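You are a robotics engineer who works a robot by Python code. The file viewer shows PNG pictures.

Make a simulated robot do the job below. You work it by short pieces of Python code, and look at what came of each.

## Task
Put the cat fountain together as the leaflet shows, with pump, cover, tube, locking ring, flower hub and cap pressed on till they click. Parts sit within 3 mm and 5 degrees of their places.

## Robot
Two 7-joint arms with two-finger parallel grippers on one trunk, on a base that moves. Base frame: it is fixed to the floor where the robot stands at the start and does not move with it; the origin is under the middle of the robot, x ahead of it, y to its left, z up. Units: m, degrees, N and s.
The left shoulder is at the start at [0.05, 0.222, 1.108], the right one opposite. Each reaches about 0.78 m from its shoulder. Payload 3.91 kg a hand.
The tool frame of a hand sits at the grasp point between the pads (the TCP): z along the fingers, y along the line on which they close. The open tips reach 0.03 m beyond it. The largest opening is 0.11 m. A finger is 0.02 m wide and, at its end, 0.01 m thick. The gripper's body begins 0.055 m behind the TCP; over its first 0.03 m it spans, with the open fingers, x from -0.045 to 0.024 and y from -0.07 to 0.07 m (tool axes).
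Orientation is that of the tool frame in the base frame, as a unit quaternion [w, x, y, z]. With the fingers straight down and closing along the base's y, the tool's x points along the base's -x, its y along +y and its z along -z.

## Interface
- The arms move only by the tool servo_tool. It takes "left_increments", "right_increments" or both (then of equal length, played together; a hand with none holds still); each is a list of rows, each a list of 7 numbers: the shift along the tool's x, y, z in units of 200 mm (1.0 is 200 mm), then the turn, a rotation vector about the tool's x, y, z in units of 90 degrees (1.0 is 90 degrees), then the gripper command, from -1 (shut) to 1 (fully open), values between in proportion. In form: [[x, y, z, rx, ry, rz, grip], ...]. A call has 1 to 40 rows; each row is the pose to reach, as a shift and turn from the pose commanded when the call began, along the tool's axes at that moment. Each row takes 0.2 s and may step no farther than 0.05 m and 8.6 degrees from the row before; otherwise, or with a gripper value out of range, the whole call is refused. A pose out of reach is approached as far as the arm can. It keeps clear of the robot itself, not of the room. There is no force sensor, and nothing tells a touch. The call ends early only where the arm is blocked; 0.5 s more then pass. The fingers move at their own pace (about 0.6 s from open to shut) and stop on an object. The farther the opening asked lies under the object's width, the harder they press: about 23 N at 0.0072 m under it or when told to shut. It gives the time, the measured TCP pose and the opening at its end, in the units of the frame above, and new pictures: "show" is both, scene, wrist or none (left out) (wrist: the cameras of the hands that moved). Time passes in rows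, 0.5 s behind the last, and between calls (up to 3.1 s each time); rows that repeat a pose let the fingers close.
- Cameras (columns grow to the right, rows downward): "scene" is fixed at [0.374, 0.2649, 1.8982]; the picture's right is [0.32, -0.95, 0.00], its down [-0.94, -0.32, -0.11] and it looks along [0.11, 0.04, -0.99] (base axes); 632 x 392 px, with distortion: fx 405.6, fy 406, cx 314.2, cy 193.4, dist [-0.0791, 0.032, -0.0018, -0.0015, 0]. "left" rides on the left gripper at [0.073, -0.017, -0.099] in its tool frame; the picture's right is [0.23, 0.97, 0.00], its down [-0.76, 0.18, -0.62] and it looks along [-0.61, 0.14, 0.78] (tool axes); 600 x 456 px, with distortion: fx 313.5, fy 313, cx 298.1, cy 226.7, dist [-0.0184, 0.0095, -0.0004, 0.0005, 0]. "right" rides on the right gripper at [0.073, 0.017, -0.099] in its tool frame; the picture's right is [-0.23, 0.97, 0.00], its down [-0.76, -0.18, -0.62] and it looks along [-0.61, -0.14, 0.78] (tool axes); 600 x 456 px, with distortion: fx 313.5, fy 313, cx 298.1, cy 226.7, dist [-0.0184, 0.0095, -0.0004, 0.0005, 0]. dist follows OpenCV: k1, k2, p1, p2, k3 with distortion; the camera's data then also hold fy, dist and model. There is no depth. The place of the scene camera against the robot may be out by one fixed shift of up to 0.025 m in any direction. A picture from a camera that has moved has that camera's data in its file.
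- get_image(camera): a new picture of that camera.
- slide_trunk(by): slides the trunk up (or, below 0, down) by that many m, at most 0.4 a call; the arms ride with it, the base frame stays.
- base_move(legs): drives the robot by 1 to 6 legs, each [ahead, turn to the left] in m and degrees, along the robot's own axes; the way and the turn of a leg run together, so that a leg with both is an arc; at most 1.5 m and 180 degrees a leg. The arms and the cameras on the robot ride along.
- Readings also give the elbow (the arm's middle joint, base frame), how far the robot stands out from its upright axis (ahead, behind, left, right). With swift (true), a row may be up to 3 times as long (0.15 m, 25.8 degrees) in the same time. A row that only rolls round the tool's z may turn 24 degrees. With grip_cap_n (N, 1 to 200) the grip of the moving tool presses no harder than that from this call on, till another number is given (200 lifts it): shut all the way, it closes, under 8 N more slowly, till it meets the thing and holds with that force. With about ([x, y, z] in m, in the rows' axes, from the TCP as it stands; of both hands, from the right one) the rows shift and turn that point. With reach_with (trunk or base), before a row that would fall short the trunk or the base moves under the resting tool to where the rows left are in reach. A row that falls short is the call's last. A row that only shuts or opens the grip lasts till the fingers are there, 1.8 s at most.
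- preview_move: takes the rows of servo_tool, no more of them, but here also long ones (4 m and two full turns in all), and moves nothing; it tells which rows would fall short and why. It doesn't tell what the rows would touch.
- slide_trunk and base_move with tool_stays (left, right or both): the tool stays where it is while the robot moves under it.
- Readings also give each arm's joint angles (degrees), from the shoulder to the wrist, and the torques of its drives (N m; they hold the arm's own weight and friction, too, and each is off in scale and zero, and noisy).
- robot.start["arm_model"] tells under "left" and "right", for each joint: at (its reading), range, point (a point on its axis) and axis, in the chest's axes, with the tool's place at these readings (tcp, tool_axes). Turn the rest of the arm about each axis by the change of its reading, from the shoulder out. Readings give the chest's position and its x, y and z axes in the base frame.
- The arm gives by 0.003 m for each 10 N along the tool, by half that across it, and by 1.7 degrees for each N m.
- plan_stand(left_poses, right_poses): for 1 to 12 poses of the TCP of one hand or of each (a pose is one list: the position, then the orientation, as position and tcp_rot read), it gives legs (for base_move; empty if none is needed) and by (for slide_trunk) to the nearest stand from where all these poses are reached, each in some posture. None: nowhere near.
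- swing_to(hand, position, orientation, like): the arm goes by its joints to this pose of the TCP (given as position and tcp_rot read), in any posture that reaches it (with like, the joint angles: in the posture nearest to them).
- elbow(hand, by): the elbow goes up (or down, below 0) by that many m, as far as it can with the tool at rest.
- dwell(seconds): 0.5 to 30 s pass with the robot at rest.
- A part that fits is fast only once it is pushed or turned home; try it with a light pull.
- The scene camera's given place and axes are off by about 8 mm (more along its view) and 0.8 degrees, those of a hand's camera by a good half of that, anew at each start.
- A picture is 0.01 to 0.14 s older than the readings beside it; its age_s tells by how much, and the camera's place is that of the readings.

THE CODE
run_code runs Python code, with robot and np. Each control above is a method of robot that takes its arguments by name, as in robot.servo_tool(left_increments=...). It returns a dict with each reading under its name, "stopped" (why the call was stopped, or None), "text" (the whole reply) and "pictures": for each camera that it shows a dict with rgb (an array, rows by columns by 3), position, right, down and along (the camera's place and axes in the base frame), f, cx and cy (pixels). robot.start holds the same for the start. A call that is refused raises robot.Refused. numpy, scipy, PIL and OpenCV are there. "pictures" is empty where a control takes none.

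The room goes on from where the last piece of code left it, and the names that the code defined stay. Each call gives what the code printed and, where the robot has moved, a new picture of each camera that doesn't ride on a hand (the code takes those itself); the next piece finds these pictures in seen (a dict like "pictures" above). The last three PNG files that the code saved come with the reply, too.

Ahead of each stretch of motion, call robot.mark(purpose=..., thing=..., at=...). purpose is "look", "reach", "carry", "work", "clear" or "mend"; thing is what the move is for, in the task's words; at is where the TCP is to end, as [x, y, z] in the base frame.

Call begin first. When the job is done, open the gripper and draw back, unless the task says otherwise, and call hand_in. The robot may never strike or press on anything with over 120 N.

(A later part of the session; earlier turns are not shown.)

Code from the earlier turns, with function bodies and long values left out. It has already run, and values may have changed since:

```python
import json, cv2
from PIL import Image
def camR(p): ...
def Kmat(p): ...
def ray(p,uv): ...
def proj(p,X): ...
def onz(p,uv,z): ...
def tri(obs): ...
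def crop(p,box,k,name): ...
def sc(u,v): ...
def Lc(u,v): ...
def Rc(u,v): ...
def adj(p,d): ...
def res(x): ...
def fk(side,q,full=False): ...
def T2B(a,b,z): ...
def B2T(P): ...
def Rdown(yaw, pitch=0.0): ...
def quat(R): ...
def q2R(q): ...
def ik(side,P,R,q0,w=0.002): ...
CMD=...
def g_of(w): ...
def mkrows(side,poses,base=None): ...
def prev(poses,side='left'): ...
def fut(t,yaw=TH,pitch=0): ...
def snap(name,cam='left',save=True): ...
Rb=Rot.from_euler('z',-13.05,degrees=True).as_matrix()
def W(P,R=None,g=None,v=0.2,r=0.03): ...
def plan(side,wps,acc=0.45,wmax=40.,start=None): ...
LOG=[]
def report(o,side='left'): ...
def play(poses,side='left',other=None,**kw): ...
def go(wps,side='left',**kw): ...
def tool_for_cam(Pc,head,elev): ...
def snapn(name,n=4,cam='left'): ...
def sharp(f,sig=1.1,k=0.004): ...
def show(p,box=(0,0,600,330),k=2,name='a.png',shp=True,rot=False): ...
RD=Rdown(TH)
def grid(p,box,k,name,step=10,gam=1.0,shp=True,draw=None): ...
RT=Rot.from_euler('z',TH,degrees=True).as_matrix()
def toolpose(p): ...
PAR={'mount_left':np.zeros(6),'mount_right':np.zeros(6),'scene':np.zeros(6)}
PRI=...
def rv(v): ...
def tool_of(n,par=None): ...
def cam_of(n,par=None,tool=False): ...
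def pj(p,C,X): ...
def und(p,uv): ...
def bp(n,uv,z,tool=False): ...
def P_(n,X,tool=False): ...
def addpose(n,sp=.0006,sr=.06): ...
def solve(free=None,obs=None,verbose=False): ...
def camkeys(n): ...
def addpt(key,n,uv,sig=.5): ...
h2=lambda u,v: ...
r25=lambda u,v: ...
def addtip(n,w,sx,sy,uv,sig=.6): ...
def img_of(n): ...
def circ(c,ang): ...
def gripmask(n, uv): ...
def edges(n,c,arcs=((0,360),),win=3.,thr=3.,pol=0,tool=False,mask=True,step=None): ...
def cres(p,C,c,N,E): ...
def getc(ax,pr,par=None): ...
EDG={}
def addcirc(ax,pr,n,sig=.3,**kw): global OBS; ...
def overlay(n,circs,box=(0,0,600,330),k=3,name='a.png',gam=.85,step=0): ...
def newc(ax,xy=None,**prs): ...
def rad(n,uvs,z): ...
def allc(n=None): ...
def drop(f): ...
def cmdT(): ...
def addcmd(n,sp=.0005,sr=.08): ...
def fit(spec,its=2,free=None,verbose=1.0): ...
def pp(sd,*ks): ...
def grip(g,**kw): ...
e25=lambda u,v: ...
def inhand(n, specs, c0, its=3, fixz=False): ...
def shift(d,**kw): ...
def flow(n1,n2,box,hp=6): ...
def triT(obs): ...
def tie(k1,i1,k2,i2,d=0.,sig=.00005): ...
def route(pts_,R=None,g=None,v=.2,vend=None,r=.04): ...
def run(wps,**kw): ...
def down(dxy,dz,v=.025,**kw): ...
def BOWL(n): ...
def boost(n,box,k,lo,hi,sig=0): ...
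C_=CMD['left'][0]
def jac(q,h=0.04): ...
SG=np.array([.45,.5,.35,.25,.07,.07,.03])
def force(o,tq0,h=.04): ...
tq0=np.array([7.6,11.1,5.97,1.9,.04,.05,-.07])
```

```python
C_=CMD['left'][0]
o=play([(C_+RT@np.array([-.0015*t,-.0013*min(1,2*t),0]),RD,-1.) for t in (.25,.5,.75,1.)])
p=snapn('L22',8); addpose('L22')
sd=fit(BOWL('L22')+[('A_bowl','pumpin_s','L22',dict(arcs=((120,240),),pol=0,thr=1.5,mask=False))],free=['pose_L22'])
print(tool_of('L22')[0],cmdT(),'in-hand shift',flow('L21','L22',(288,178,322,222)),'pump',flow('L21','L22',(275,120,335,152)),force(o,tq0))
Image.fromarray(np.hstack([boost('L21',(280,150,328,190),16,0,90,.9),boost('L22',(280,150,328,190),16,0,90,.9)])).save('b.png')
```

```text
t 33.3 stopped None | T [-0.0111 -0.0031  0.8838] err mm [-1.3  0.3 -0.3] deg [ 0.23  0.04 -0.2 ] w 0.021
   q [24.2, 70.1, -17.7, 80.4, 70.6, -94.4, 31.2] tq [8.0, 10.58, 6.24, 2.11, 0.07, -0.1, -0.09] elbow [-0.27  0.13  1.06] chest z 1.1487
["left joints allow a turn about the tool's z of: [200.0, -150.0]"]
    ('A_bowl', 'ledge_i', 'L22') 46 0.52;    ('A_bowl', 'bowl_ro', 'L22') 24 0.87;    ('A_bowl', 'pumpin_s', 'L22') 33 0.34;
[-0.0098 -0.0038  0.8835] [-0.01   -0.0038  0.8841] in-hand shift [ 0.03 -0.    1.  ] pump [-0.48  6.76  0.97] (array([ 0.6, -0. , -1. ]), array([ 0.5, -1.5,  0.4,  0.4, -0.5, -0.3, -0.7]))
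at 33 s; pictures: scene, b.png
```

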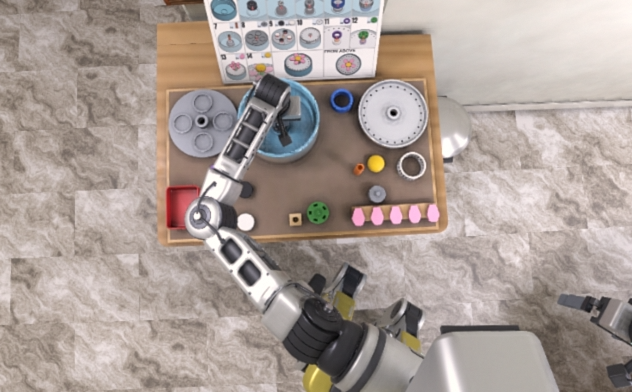

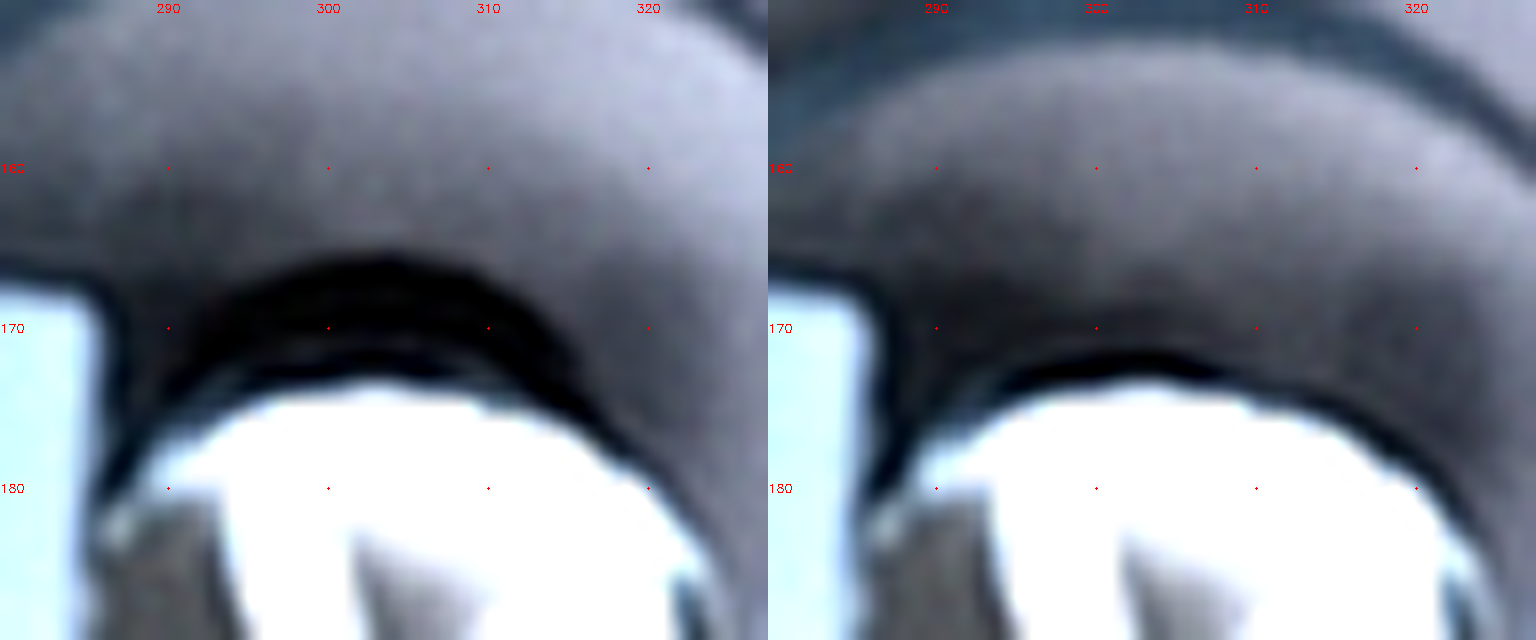

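```python
robot.mark(purpose='carry',thing='impeller',at=list(map(float,T2B(-.008,-.0037,.874))))
o=shift([.0015,0,-.0094],v=.025)
p=snapn('L23',4); addpose('L23')
sd=fit(BOWL('L23')[:1]+[('A_bowl','pumpin_s','L23',dict(arcs=((120,240),),pol=0,thr=1.5,mask=False))],free=['pose_L23'])
print(tool_of('L23')[0],cmdT(),'in-hand shift',flow('L22','L23',(288,178,322,222)),force(o,tq0))
overlay('L23',[getc('A_bowl',k) for k in ('seat_o','pumpin_s')],box=(230,110,380,250),k=7,gam=.7);
```

```text
t 34.2 stopped None | T [-0.0102 -0.0034  0.8746] err mm [-1.8 -0.3 -0.1] deg [ 0.16  0.38 -0.08] w 0.021
   q [24.0, 69.3, -18.1, 79.4, 70.0, -93.7, 30.7] tq [7.68, 10.61, 6.08, 1.87, -0.19, 0.6, -0.1] elbow [-0.27  0.13  1.06] chest z 1.1488
["left joints allow a turn about the tool's z of: [200.0, -160.0]"]
    ('A_bowl', 'ledge_i', 'L23') 46 0.46;    ('A_bowl', 'pumpin_s', 'L23') 34 0.35;
[-0.0092 -0.0038  0.875 ] [-0.0085 -0.0038  0.8747] in-hand shift [0.04 0.27 0.87] (array([-2.5,  0.4,  1.6]), array([-0.2, -0.4,  0.1,  0.6, -0.3, -0.1, -1. ]))
at 34 s; pictures: scene, a.png
```

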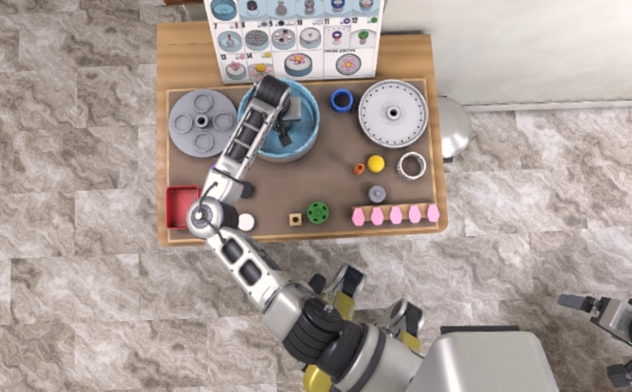

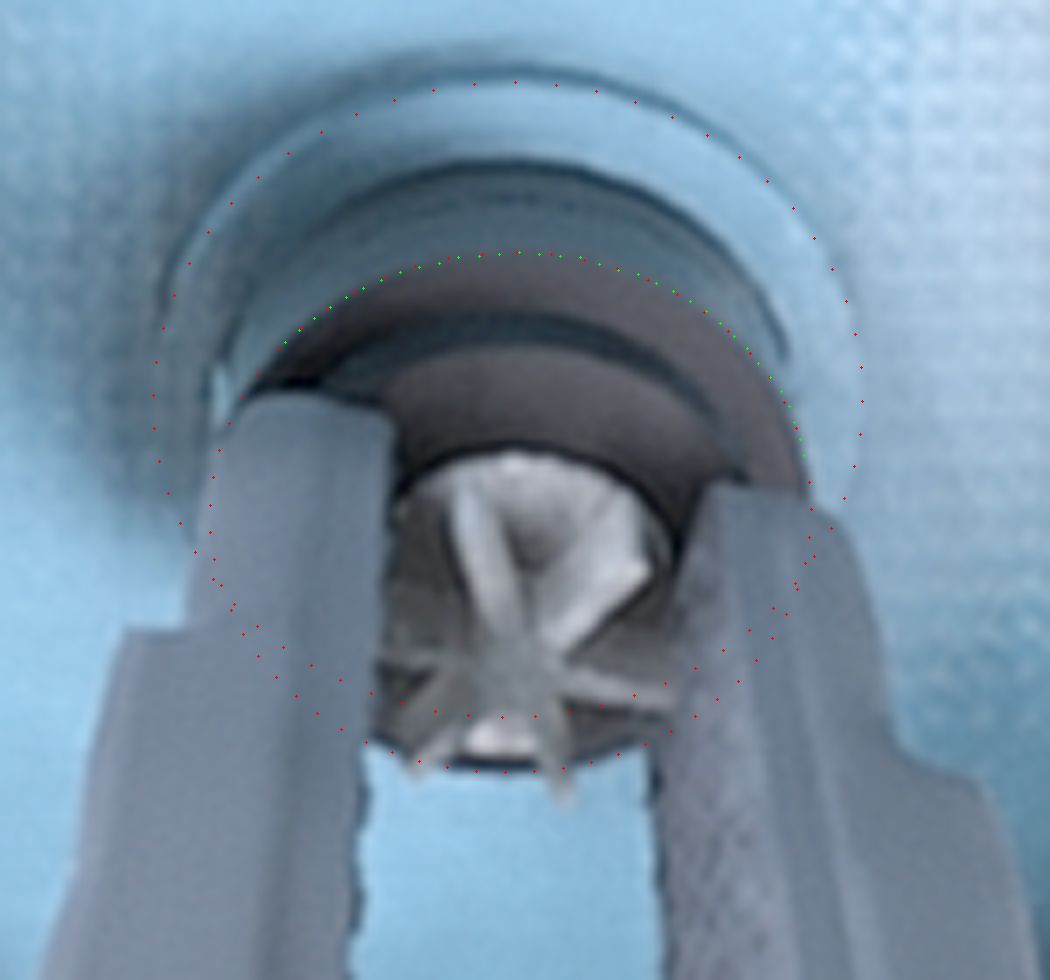

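```python
a_,b_,_=cmdT()
robot.mark(purpose='clear',thing='impeller',at=list(map(float,T2B(a_,b_,.905))))
o=play([(CMD['left'][0],RD,g_of(.036))]+plan('left',[W(T2B(a_,b_,.905),g=g_of(.045))],start=[CMD['left'][0],RD,g_of(.036)]))
p=snapn('L24',4); addcmd('L24')
sd=fit(BOWL('L24')+[('A_bowl','pumpin_s','L24',dict(arcs=((60,300),),pol=0,thr=1.5,mask=False))])
overlay('L24',[getc('A_bowl','pumpin_s'),np.r_[PAR['A_bowl'],.8432+.0125,.011],np.r_[PAR['A_bowl'],.8432+.001,.011]],box=(245,105,365,215),k=9,gam=.8);
```

```text
t 36.2 stopped None | T [-0.0084 -0.0028  0.9041] err mm [-0.3  0.9 -0.9] deg [ 0.3   0.29 -0.08] w 0.0448
   q [26.9, 70.5, -17.4, 80.6, 70.8, -97.7, 31.1] tq [7.84, 10.64, 6.15, 2.3, 0.05, -0.11, -0.08] elbow [-0.26  0.13  1.06] chest z 1.1488
["left joints allow a turn about the tool's z of: [200.0, -150.0]"]
    ('A_bowl', 'ledge_i', 'L24') 45 0.52;    ('A_bowl', 'bowl_ro', 'L24') 45 1.49;    ('A_bowl', 'pumpin_s', 'L24') 61 0.32;
at 36 s; pictures: scene, a.png
```

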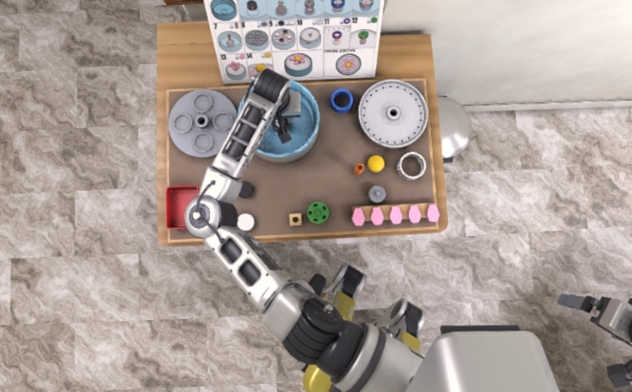

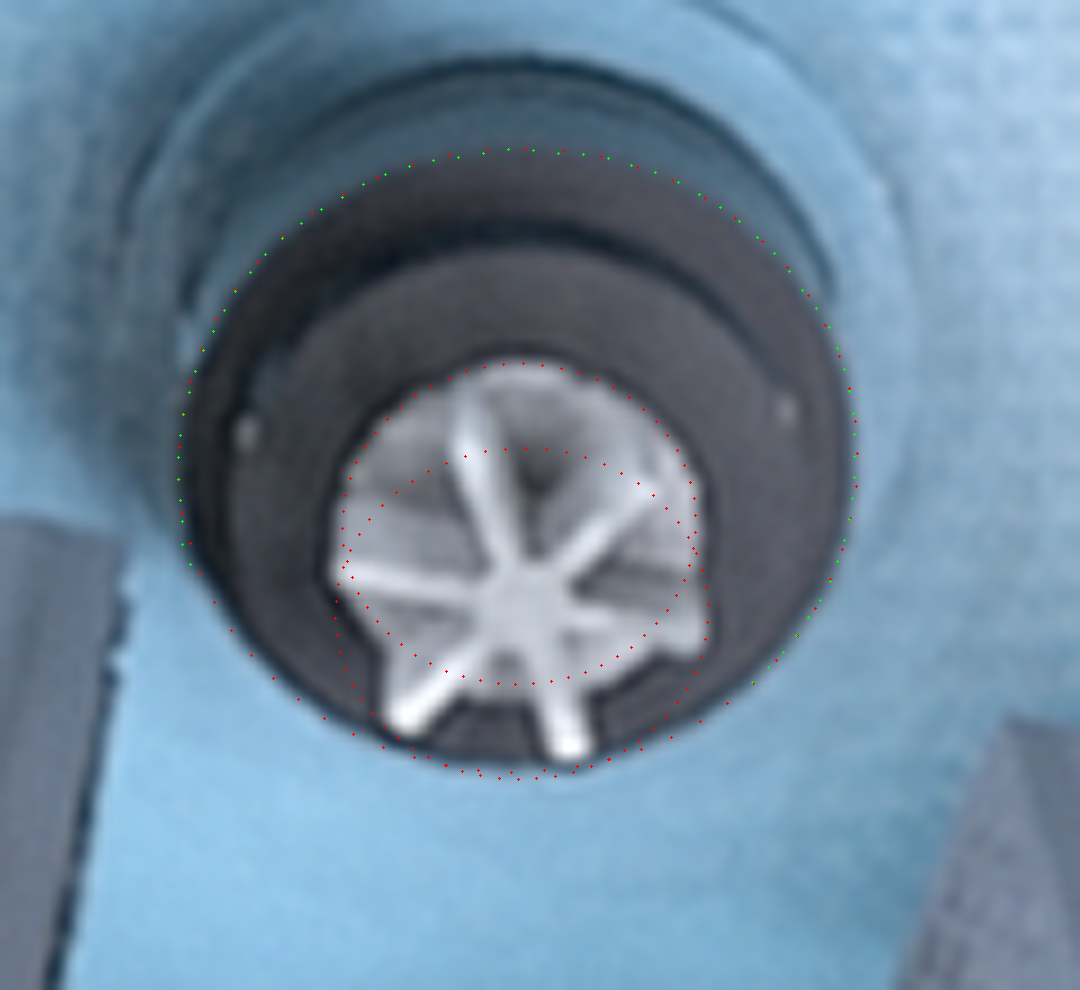

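```python
ca,cb=PAR['cover'][:2]; print(PAR['cover'])
robot.mark(purpose='reach',thing='cover',at=list(map(float,T2B(ca,cb,.846))))
a_,b_,_=cmdT()
o=run([W(T2B(a_,b_,.955),r=.03),W(T2B(-.15,-.18,.955),g=g_of(.06),r=.06),W(T2B(ca,cb,.93),r=.025),W(T2B(ca,cb,.897))])
p=snapn('L25',5); addcmd('L25'); show(p,k=2.5)
```

```text
[-0.205  -0.2503  0.8405]
t 39.2 stopped None | T [-0.2064 -0.2491  0.8968] err mm [-1.7  0.7 -0.2] deg [-0.16  0.2  -0.08] w 0.0601
   q [53.7, 54.2, -59.3, 119.1, 72.3, -99.6, 92.2] tq [8.8, 3.78, 5.79, 1.89, 0.03, 0.09, -0.12] elbow [-0.21  0.04  1.04] chest z 1.1468
["left joints allow a turn about the tool's z of: [260.0, -80.0]"]
at 39 s; pictures: scene, a.png
```

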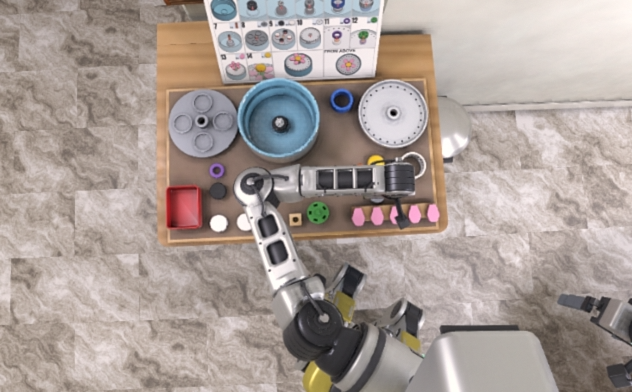

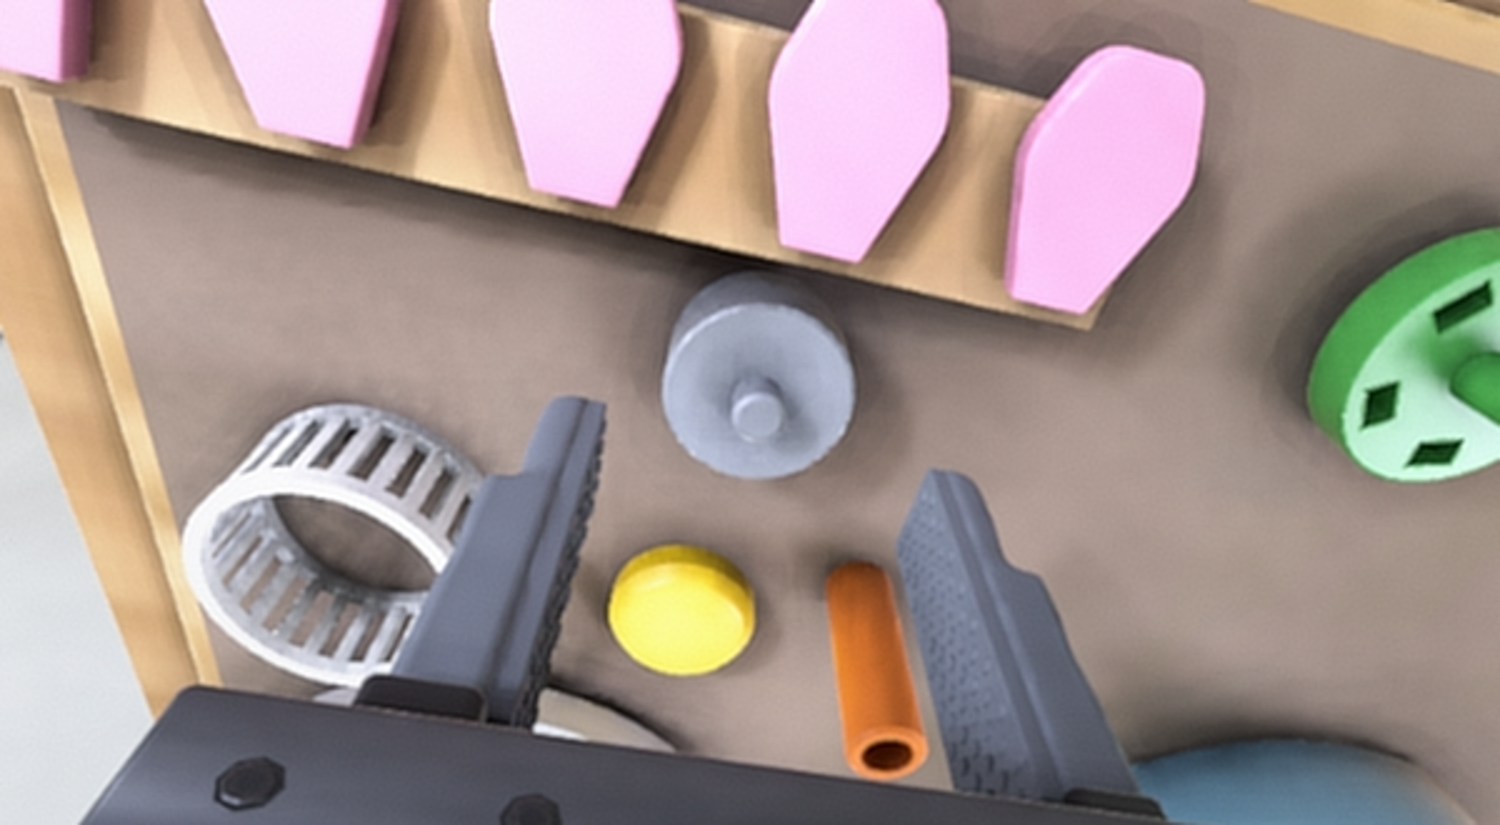

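```python
for z in (.83,.833): print(rad('L25',[e25(663,390),e25(757,304),e25(856,390),e25(757,479)],z))
print(rad('L25',[e25(733,413),e25(758,392),e25(782,413),e25(758,437)],.8405))
print('tube',rad('L25',[e25(846,750),e25(885,727),e25(928,752),e25(888,780)],.871),rad('L25',[e25(862,752),e25(887,739),e25(913,755),e25(889,770)],.871),rad('L25',[e25(826,582),e25(857,562),e25(886,577)],.812))
for z in (.818,.822,.826): print('cap',rad('L25',[e25(609,610),e25(682,675),e25(755,618)],z),rad('R1',[h2(926,105),h2(945,137),h2(1000,118),h2(1014,80)],z))
print('cap foot',rad('L25',[e25(618,576),e25(680,545),e25(742,576)],.812))
print('cage',rad('L25',[e25(182,548),e25(290,472),e25(440,540),e25(330,683)],.848),rad('L25',[e25(214,553),e25(295,494),e25(432,565),e25(330,664)],.848))
PAR['mat']=np.array([.8118,0.]); PRI['mat']=(np.array([.8118,0.]),np.array([.01,.001]))
tie('pump_b',0,'mat',0,sig=.0003)
newc('A_cov',(-.205,-.2503),cov_t=(.832,.0213),cov_b=(.8118,.0216),cov_s=(.8405,.0053)); tie('cov_b',0,'mat',0,sig=.0003); tie('cov_b',1,'cov_t',1,d=.0002,sig=.0002)
sd=fit([('A_cov','cov_t','L25',dict(arcs=((-80,80),),win=4)),('A_cov','cov_b','L25',dict(arcs=((135,225),),win=3)),('A_cov','cov_s','L25',dict(arcs=((-70,70),),win=2,thr=1.5)),('A_hub','hub_t','L25',dict(arcs=((-60,30),))),('A_cov','cov_t','L1',dict(arcs=((-130,0),),win=2)),('A_cov','cov_t','R0',dict(arcs=((-40,90),),win=2))])
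pp(sd,'A_cov','cov_t','cov_b','cov_s','mat','pose_L25','mount_left','cover')
overlay('L25',[getc('A_cov',k) for k in ('cov_t','cov_b','cov_s')],box=(250,95,360,200),k=9);
```

```text
[-0.2043 -0.2488  0.83    0.0222]
[-0.2057 -0.2492  0.833   0.0218]
[-0.2052 -0.2496  0.8405  0.0055]
tube [-0.1352 -0.2     0.871   0.0106] [-0.1351 -0.1998  0.871   0.0064] [-0.141  -0.2032  0.812   0.0095]
cap [-0.1193 -0.2532  0.818   0.0227] [-0.1242 -0.253   0.818   0.0244]
cap [-0.123  -0.2536  0.822   0.0222] [-0.1261 -0.254   0.822   0.0242]
cap [-0.1267 -0.2539  0.826   0.0217] [-0.1281 -0.2549  0.826   0.0239]
cap foot [-0.1241 -0.2546  0.812   0.021 ]
cage [-0.138  -0.343   0.848   0.0349] [-0.139  -0.3428  0.848   0.028 ]
    ('A_cov', 'cov_t', 'L25') 41 0.68;    ('A_cov', 'cov_b', 'L25') 20 2.65;    ('A_cov', 'cov_s', 'L25') 10 3.18;    ('A_hub', 'hub_t', 'L25') 30 0.23;    ('A_cov', 'cov_t', 'R0') 14 0.39;
A_cov [-205.7 -250.1] [0.6 0.4]
cov_t [833.3  21.4] [1.3 0.2]
cov_b [811.9  21.4] [1.1 0.3]
cov_s [841.5   5.7] [1.2 0.2]
mat [811.9   0. ] [1.1 1. ]
pose_L25 [ 0.3 -0.3 -0.5  0.8 -0.9 -0.3] [0.3 0.3 0.3 0.9 0.9 0.8]
mount_left [ 5.7 -3.5 -0.8  0.9 -6.4  4.3] [0.4 0.2 0.8 0.8 0.7 0.8]
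cover [-205.1 -250.3  841. ] [0.8 0.8 1.7]
at 39 s; pictures: a.png
```

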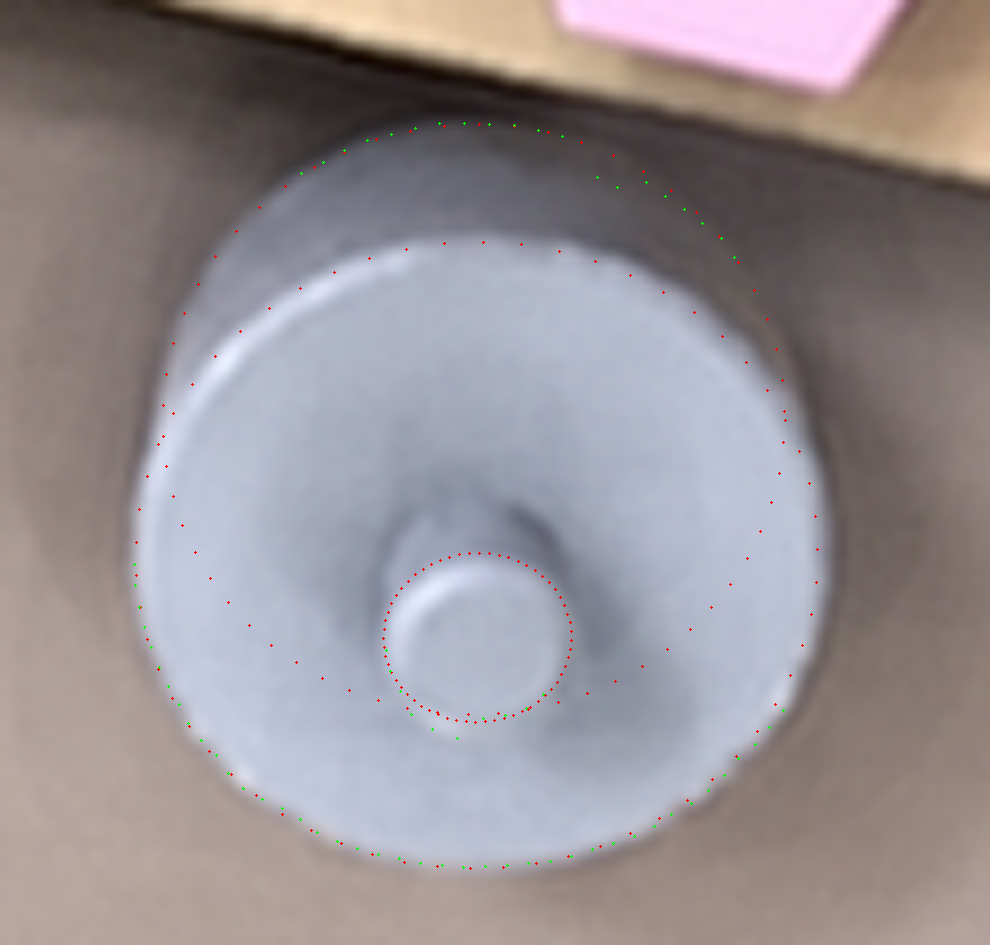

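```python
drop(lambda l:l==('c','A_cov','cov_s','L25'))
sd=fit([('A_cov','cov_t','L25',dict(arcs=((-100,100),),win=3)),('A_cov','cov_b','L25',dict(arcs=((170,225),),win=2))])
P,_=tool_of('L25'); d=np.r_[PAR['A_cov'],.8458]-P; print(d)
o=go([W(CMD['left'][0]+RT@np.r_[d[:2],-.015],r=.008,v=.1),W(CMD['left'][0]+RT@d,v=.1)])
p=snapn('L26',4); addcmd('L26')
sd=fit([('A_cov','cov_t','L26',dict(arcs=((-60,60),(110,250)),win=4)),('A_cov','cov_b','L26',dict(arcs=((140,220),),win=3))])
pp(sd,'A_cov','cov_t','cov_b','mat','pose_L26'); print(tool_of('L26')[0],cmdT())
overlay('L26',[getc('A_cov',k) for k in ('cov_t','cov_b','cov_s')],box=(0,60,600,330),k=2.5);
```

```text
('A_cov', 'cov_t', 'L25') 52 0.29;    ('A_cov', 'cov_b', 'L25') 14 0.55;
[-0.0002 -0.0001 -0.0509]
t 40.5 stopped None | T [-0.2045 -0.2502  0.8454] err mm [ 0.6  0.4 -0.7] deg [-0.18  0.32 -0.2 ] w 0.0601
   q [48.2, 53.4, -62.4, 115.9, 65.8, -93.3, 90.1] tq [8.8, 3.8, 5.75, 2.76, -0.11, 0.05, -0.02] elbow [-0.22  0.04  1.03] chest z 1.1468
["left joints allow a turn about the tool's z of: [270.0, -90.0]"]
    ('A_cov', 'cov_t', 'L26') 82 0.85;    ('A_cov', 'cov_b', 'L26') 20 2.69;
A_cov [-206.7 -250.2] [0.6 0.3]
cov_t [834.6  21.4] [1.1 0.1]
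cov_b [811.1  20.6] [1.1 0.3]
mat [811.2   0. ] [1. 1.]
pose_L26 [ 0.5  0.1  0.9  0.6 -1.   0.7] [0.3 0.3 0.3 0.9 1.  0.9]
[-0.2048 -0.2498  0.8458] [-0.2052 -0.2504  0.8461]
at 40 s; pictures: scene, a.png
```

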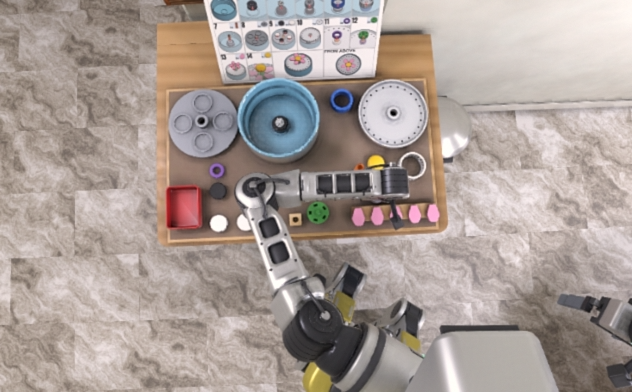

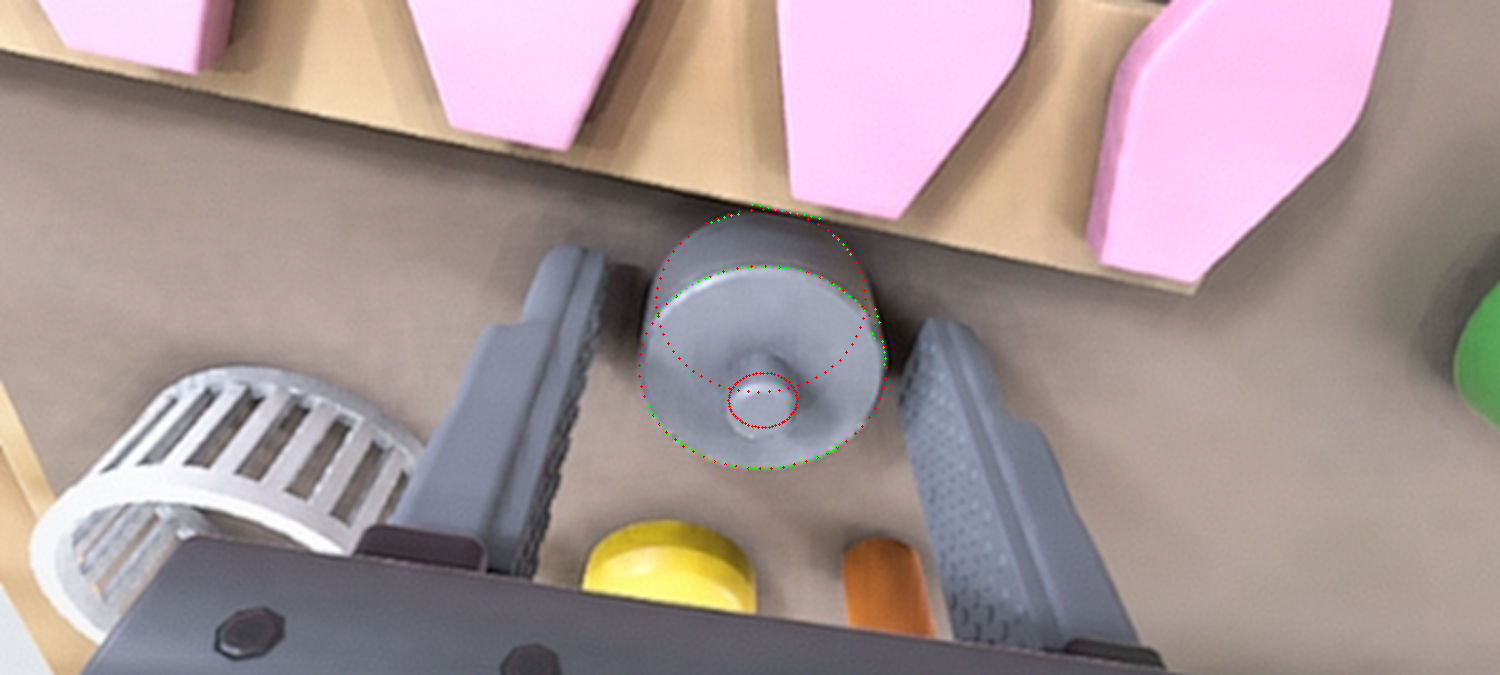

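```python
drop(lambda l:l==('c','A_cov','cov_b','L26')); sd=solve(); pp(sd,'A_cov','cov_t','cov_b','mat'); P,_=tool_of('L26'); print(P)
d=np.r_[PAR['A_cov']-P[:2],0]; C_=CMD['left'][0]+RT@d
o=play([(C_,RD,g_of(.05)),(C_,RD,-1.),(C_,RD,-1.)])
p=snapn('L27',3); addcmd('L27')
assert 0.036<o['left_width']<0.046
ab,bb=PAR['A_bowl']; a_,b_,_=cmdT()
robot.mark(purpose='carry',thing='cover',at=list(map(float,T2B(ab,bb,.871))))
o=run([W(T2B(a_,b_,.925),r=.04),W(T2B(-.10,-.12,.96),r=.05),W(T2B(ab,bb,.96),r=.04),W(T2B(ab,bb,.905))])
p=snapn('L28',5); addcmd('L28')
sd=fit(BOWL('L28')+[('A_bowl','pumpin_s','L28',dict(arcs=((105,255),),pol=0,thr=1.5,mask=False))])
pp(sd,'A_bowl','pumpin_s','pose_L28')
overlay('L28',[getc('A_bowl','pumpin_s')],box=(240,100,370,255),k=8,gam=.8);
```

```text
A_cov [-205.  -249.8] [0.6 0.3]
cov_t [831.1  22. ] [1.2 0.2]
cov_b [811.9  22.2] [1.1 0.3]
mat [811.9   0. ] [1. 1.]
[-0.2054 -0.25    0.8456]
t 41.6 stopped None | T [-0.2049 -0.2489  0.8461] err mm [-0.5  1.2  0. ] deg [ 0.02 -0.11 -0.31] w 0.0422
   q [48.3, 53.5, -62.4, 116.1, 65.5, -93.4, 90.3] tq [8.81, 3.87, 5.8, 2.3, 0.11, 0.02, -0.11] elbow [-0.22  0.04  1.03] chest z 1.1468
["left joints allow a turn about the tool's z of: [260.0, -90.0]"]
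t 44.8 stopped None | T [-0.0076 -0.0027  0.9052] err mm [-0.   1.   0.2] deg [ 0.02 -0.11 -0.31] w 0.0422
   q [49.6, 79.5, -52.2, 80.6, 83.6, -86.7, 33.2] tq [7.17, 8.28, 6.11, 1.37, 0.02, 0.09, -0.06] elbow [-0.26  0.14  1.11] chest z 1.1482
["left joints allow a turn about the tool's z of: [200.0, -140.0]"]
    ('A_bowl', 'ledge_i', 'L28') 45 0.57;    ('A_bowl', 'bowl_ro', 'L28') 43 1.29;    ('A_bowl', 'pumpin_s', 'L28') 38 0.28;
A_bowl [-8.  -3.7] [0.5 0.2]
pumpin_s [837.9  21.7] [0.9 0. ]
pose_L28 [ 0.1 -0.1 -0.5  0.6  0.2  0.7] [0.1 0.1 0.1 0.7 0.8 0.9]
at 45 s; pictures: scene, a.png
```

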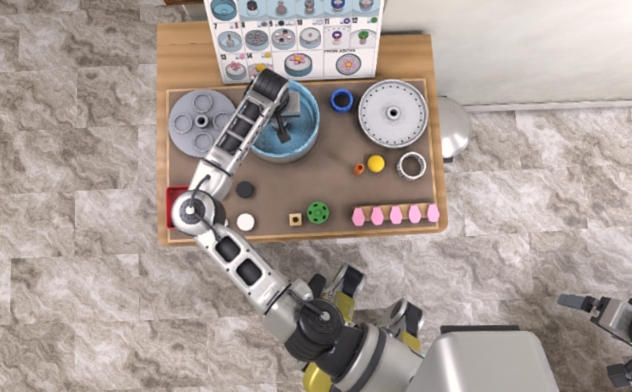

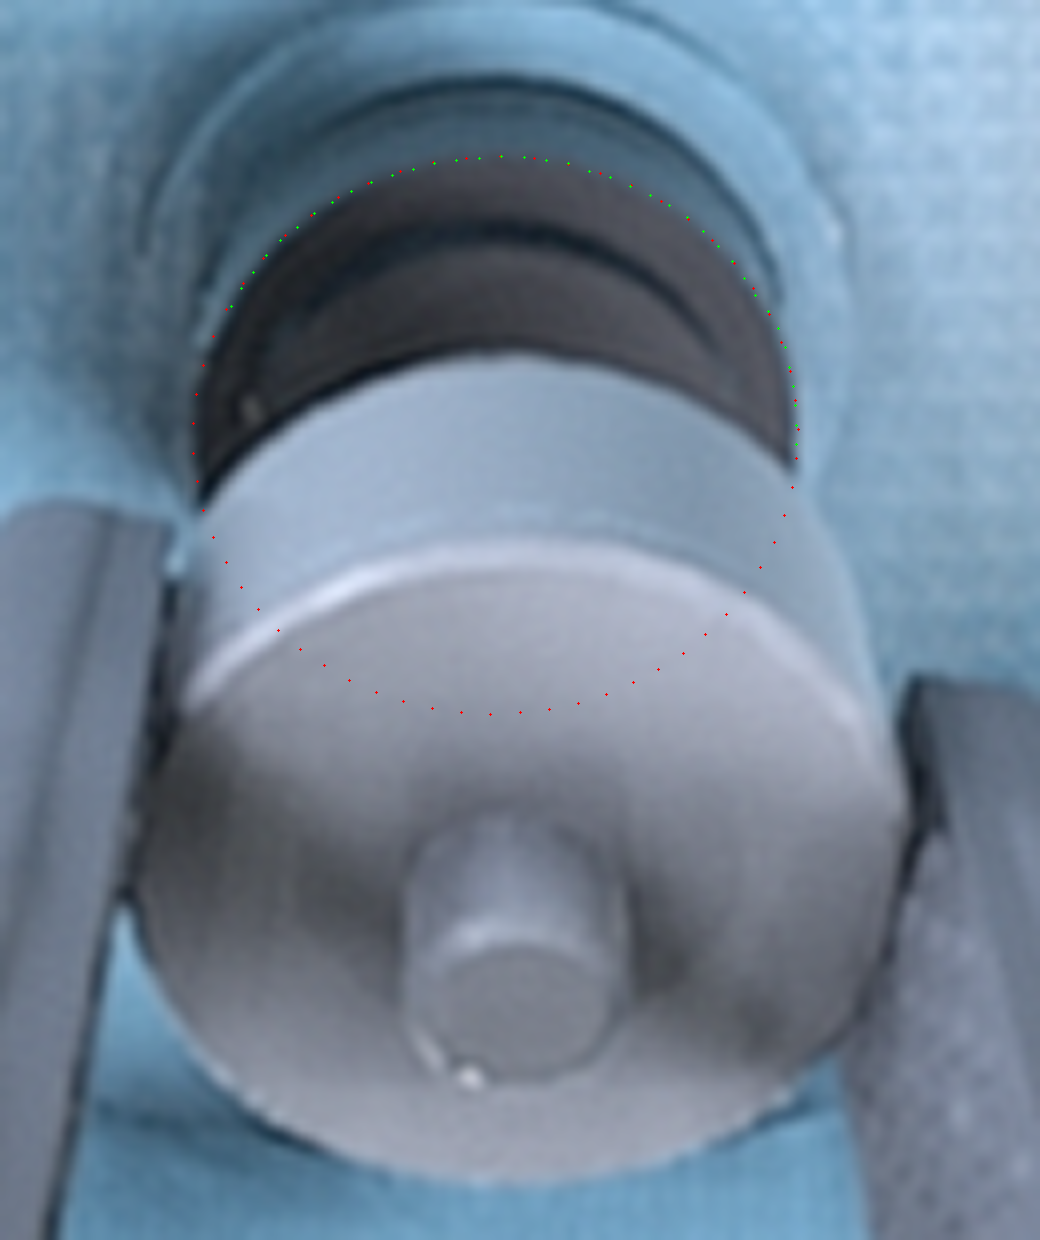

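```python
P,R_=tool_of('L28'); print(P,cmdT(),np.degrees(cv2.Rodrigues(R_@np.diag([-1.,1,-1]))[0].ravel()),tool_of('L27')[0])
for h in (-.0327,-.0337,-.0347):
    for r_ in (.0214,.0217,.022):
        print(h,r_,end=' '); c=inhand('L28',[(0,r_,dict(arcs=((132,228),),pol=-1))],[0,0,h],fixz=True)
E=EDG[('h','hand',0,'L28')]
for h in (-.0327,-.0337,-.0347): print(rad('L28',E,P[2]+h)-np.r_[P,0])
for h in (-.012,-.013,-.014,-.015):
    print(h,end=' '); inhand('L28',[(0,.0217,dict(arcs=((-40,40),),pol=0,thr=1))],[0,0,h],fixz=True)
```

```text
[-0.0076 -0.0027  0.9044] [-0.0079 -0.0037  0.905 ] [-0.0155  0.0205 -0.1274] [-0.205  -0.2495  0.8458]
-0.0327 0.0214 in hand mm [ -1.36  -0.56 -32.7 ] rms 0.53 [28]
-0.0327 0.0217 in hand mm [ -1.04  -0.53 -32.7 ] rms 0.41 [27]
-0.0327 0.022 in hand mm [ -0.7   -0.51 -32.7 ] rms 0.43 [28]
-0.0337 0.0214 in hand mm [ -0.96  -0.41 -33.7 ] rms 0.56 [28]
-0.0337 0.0217 in hand mm [ -0.63  -0.38 -33.7 ] rms 0.43 [27]
-0.0337 0.022 in hand mm [ -0.3   -0.38 -33.7 ] rms 0.41 [27]
-0.0347 0.0214 in hand mm [ -0.54  -0.31 -34.7 ] rms 0.5 [27]
-0.0347 0.0217 in hand mm [ -0.22  -0.26 -34.7 ] rms 0.54 [28]
-0.0347 0.022 in hand mm [  0.11  -0.23 -34.7 ] rms 0.41 [27]
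[-0.001  -0.0005 -0.0327  0.0218]
[-0.0004 -0.0004 -0.0337  0.0219]
[ 0.0002 -0.0002 -0.0347  0.0221]
-0.012 in hand mm [ -0.9   -0.45 -12.  ] rms 0.41 [26]
-0.013 in hand mm [  0.   -0.3 -13. ] rms 0.44 [25]
-0.014 in hand mm [  0.91  -0.11 -14.  ] rms 0.49 [25]
-0.015 in hand mm [  1.81   0.07 -15.  ] rms 0.53 [25]
at 45 s; pictures: none, as the robot has not moved
```

```python
hand=np.array([-.00045,-.00038,-.0339]); print(PAR['pumpin_h'])
d=np.r_[PAR['A_bowl'],PAR['pumpin_h'][0]+.0015]-(P+hand); print(d)
def drop_to(d,v=.07):
    C_=CMD['left'][0]
    return go([W(C_+RT@np.r_[d[:2],d[2]*.35],v=v,r=abs(d[2])*.2),W(C_+RT@np.array(d),v=v)])
o=drop_to(d)
p=snapn('L29',5); addcmd('L29')
sd=fit(BOWL('L29')+[('A_bowl','pumpin_s','L29',dict(arcs=((125,235),),pol=0,thr=1.5,mask=False,win=2))],free=['pose_L29'])
P,R_=tool_of('L29'); print(P+hand,PAR['A_bowl'],cmdT(),force(o,tq0))
c=inhand('L29',[(0,.0218,dict(arcs=((132,228),),pol=-1,win=2))],hand,fixz=True)
overlay('L29',[getc('A_bowl','pumpin_s'),np.r_[PAR['A_bowl'],P[2]+hand[2],.0218]],box=(245,115,365,205),k=11,gam=.7);
```

```text
[0.8438 0.0071]
[ 0.0001 -0.0006 -0.0252]
t 45.7 stopped None | T [-0.0072 -0.0046  0.8807] err mm [ 0.8 -0.1  0.9] deg [ 0.02 -0.11 -0.31] w 0.0422
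   q [47.1, 78.4, -53.2, 79.4, 83.2, -83.1, 33.0] tq [7.02, 8.39, 6.28, 0.64, -0.06, 0.1, -0.1] elbow [-0.26  0.14  1.11] chest z 1.1481
["left joints allow a turn about the tool's z of: [200.0, -140.0]"]
    ('A_bowl', 'ledge_i', 'L29') 45 0.53;    ('A_bowl', 'bowl_ro', 'L29') 13 0.88;    ('A_bowl', 'pumpin_s', 'L29') 29 1.27;
[-0.0081 -0.0037  0.8454] [-0.008  -0.0037] [-0.0079 -0.0043  0.8798] (array([-0.7, -0.1,  2.5]), array([ 0.3, -4.6,  2.6, -4.2,  0.3, -1. , -1. ]))
in hand mm [ -0.42  -0.44 -33.9 ] rms 0.23 [28]
at 46 s; pictures: scene, a.png
```

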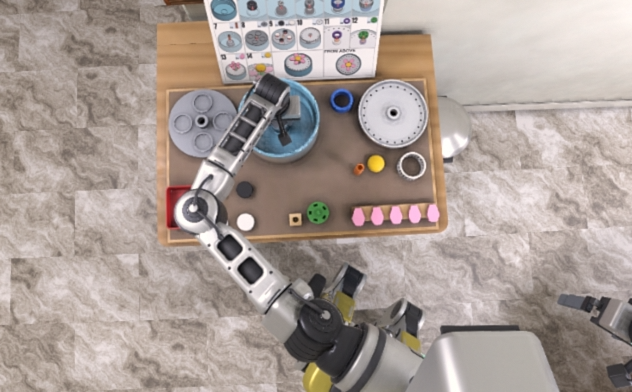

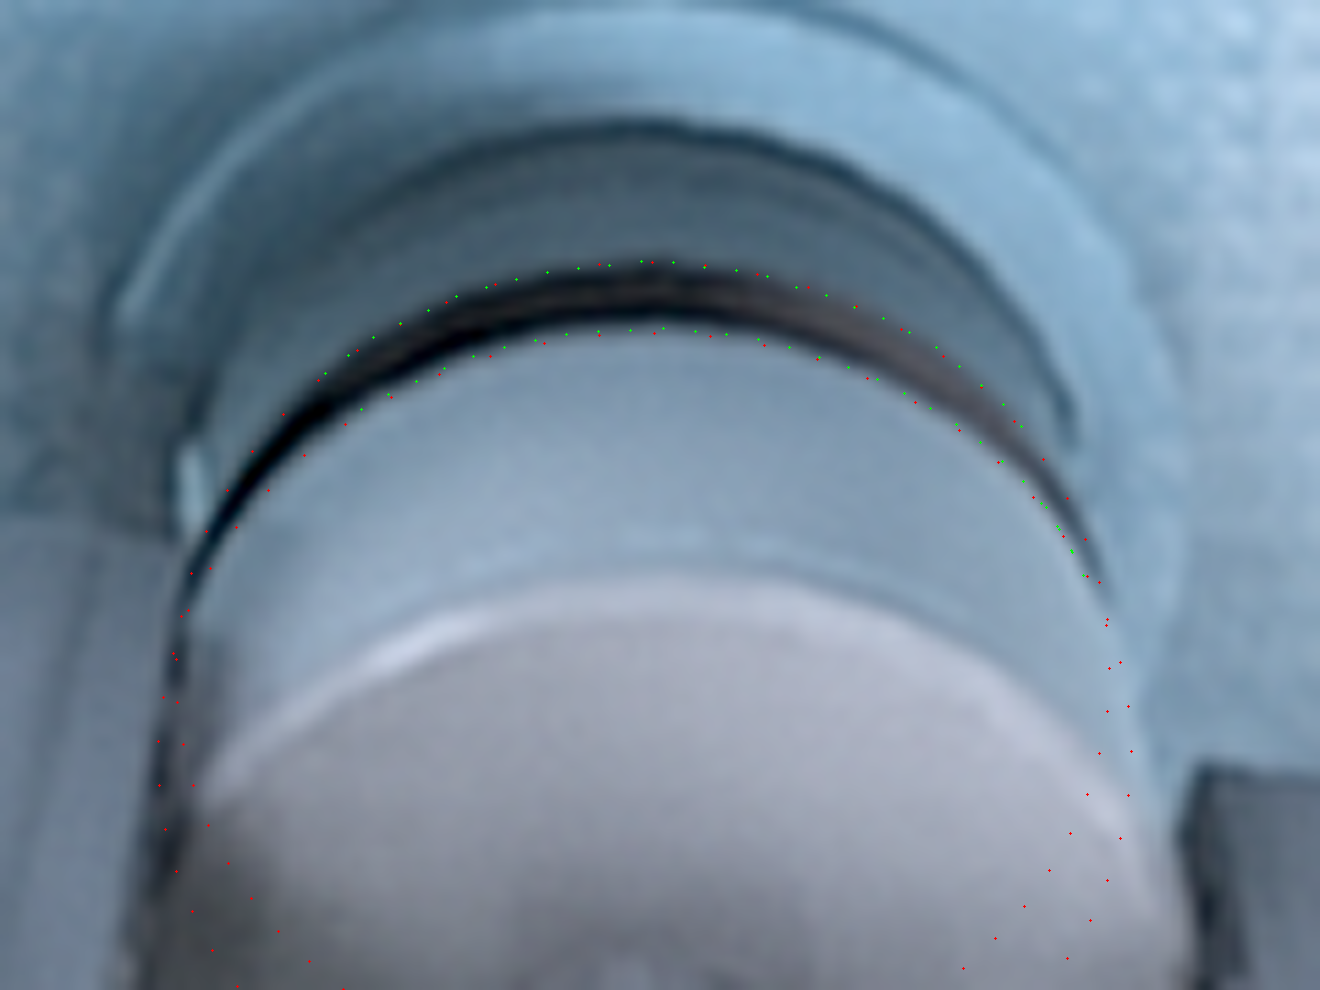

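```python
robot.mark(purpose='work',thing='cover',at=list(map(float,T2B(-.0076,-.0033,.872))))
tq0=np.array(o['left_joint torques']); z0=tool_of('L29')[0][2]
def probe(name,spec,dz,v=.025,n=3):
    o=shift([0,0,dz],v=v); snapn(name,n); addpose(name,sp=.001,sr=.1)
    fit(spec(name),free=['pose_'+name],its=3); P=tool_of(name)[0]
    print(name,'tool',P,'cmd',cmdT(),'F',force(o,tq0)[0]); return P,o
LEDGE=lambda n:[('A_bowl','ledge_i',n,dict(arcs=((70,140),(225,290)),win=4,thr=1.5))]
P,o=probe('L30',LEDGE,-.0045)
if z0-P[2]>.0035:
    P,o=probe('L31',LEDGE,-.011)
    print('in-hand',flow('L29','L31',(280,160,330,235)))
    overlay('L31',[getc('A_bowl','pumpin_s')],box=(245,115,365,205),k=11,gam=.7)
```

```text
t 46.4 stopped None | T [-0.0084 -0.003   0.8746] err mm [-0.9  0.9 -0.7] deg [ 0.02 -0.11 -0.31] w 0.0422
   q [46.7, 78.2, -53.4, 79.2, 83.2, -82.5, 33.0] tq [7.13, 8.33, 6.26, 0.87, -0.07, 0.11, -0.06] elbow [-0.26  0.14  1.11] chest z 1.1481
["left joints allow a turn about the tool's z of: [200.0, -140.0]"]
    ('A_bowl', 'ledge_i', 'L30') 45 0.2;
L30 tool [-0.0079 -0.0034  0.8751] cmd [-0.0079 -0.0043  0.8753] F [-0.   0.1 -0.1]
t 47.1 stopped None | T [-0.0089 -0.0043  0.872 ] err mm [-0.9 -0.4  7.7] deg [ 0.04 -0.23  0.03] w 0.0422
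   q [46.3, 77.9, -53.4, 78.7, 83.0, -82.0, 32.8] tq [2.0, 4.94, 2.08, 0.56, -0.16, 0.83, 0.03] elbow [-0.26  0.13  1.11] chest z 1.1489
["left joints allow a turn about the tool's z of: [200.0, -140.0]"]
    ('A_bowl', 'ledge_i', 'L31') 44 0.25;
L31 tool [-0.0084 -0.0036  0.8728] cmd [-0.0079 -0.0043  0.8643] F [-2.8  1.4 16.5]
in-hand [-0.24  0.2   0.96]
at 47 s; pictures: scene, a.png
```

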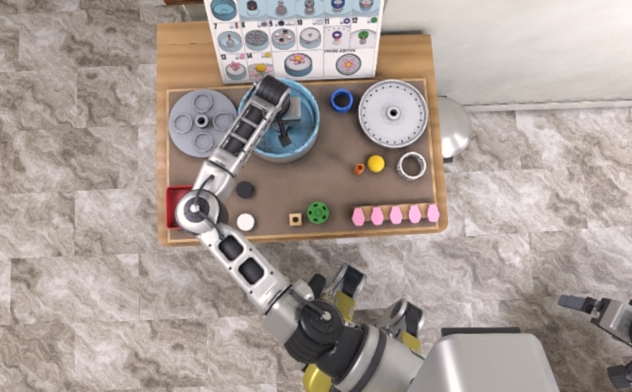

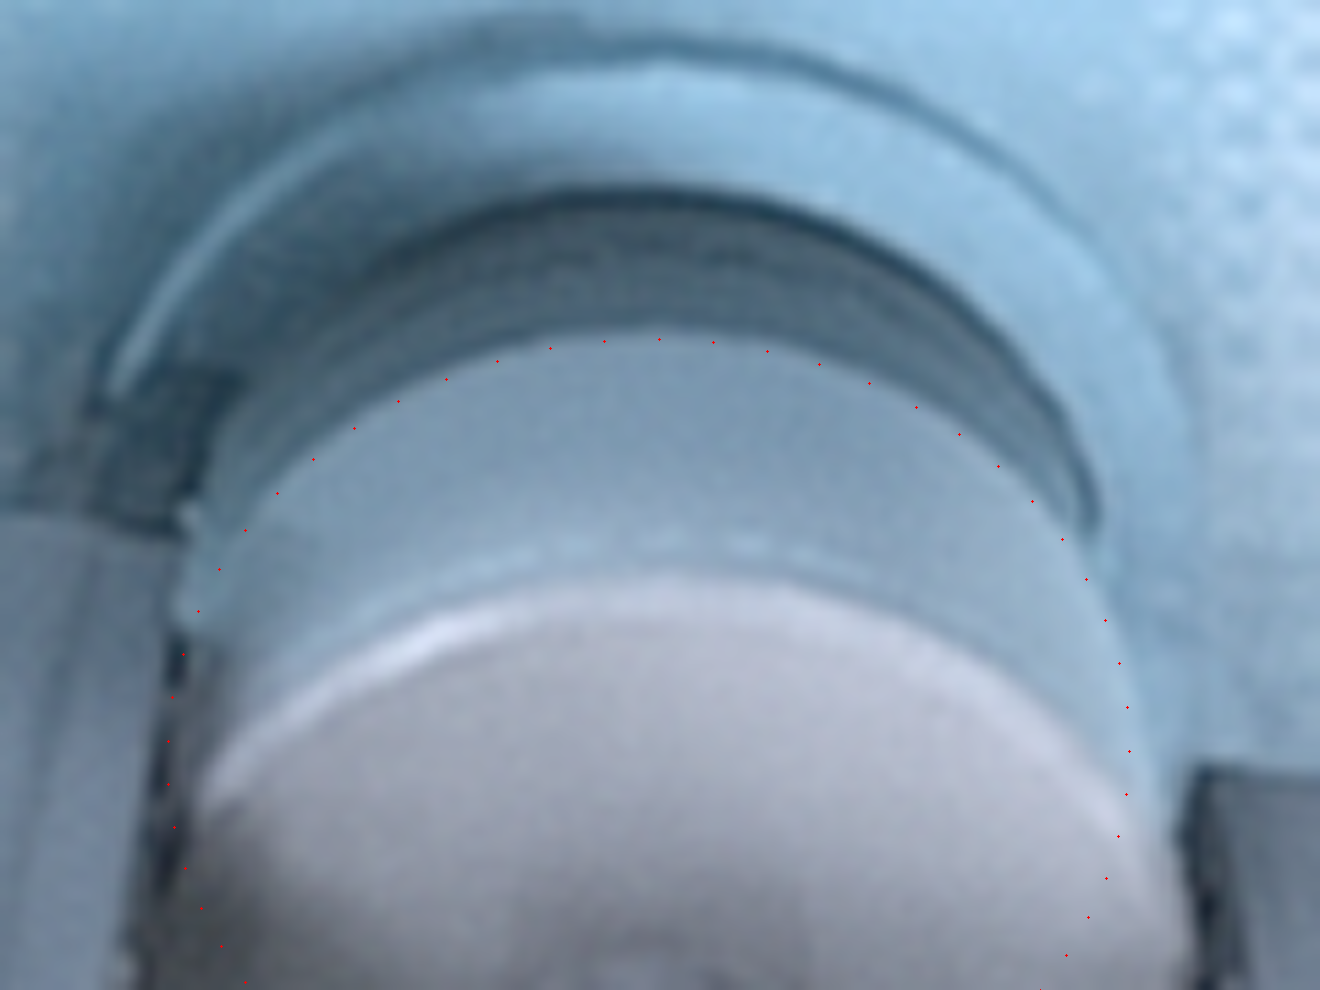

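```python
P,o=probe('L32',LEDGE,.8768-cmdT()[2],v=.04)
print('in-hand',flow('L31','L32',(280,160,330,235)),'seat',flow('L31','L32',(275,115,335,138)))
```

```text
t 47.8 stopped None | T [-0.0088 -0.0043  0.872 ] err mm [-0.8 -0.4 -4.8] deg [ 0.13 -0.09 -0.2 ] w 0.0422
   q [46.3, 78.3, -53.2, 79.4, 83.1, -82.3, 33.2] tq [8.9, 10.37, 8.01, 1.24, -0.02, -0.03, -0.05] elbow [-0.26  0.14  1.1 ] chest z 1.1475
["left joints allow a turn about the tool's z of: [200.0, -140.0]"]
    ('A_bowl', 'ledge_i', 'L32') 45 0.29;
L32 tool [-0.0083 -0.0036  0.8728] cmd [-0.0079 -0.0043  0.8768] F [ 0.7 -0.1 -6.7]
in-hand [-0.08  0.14  0.98] seat [ 0.08 -0.04  1.  ]
at 48 s; pictures: scene
```

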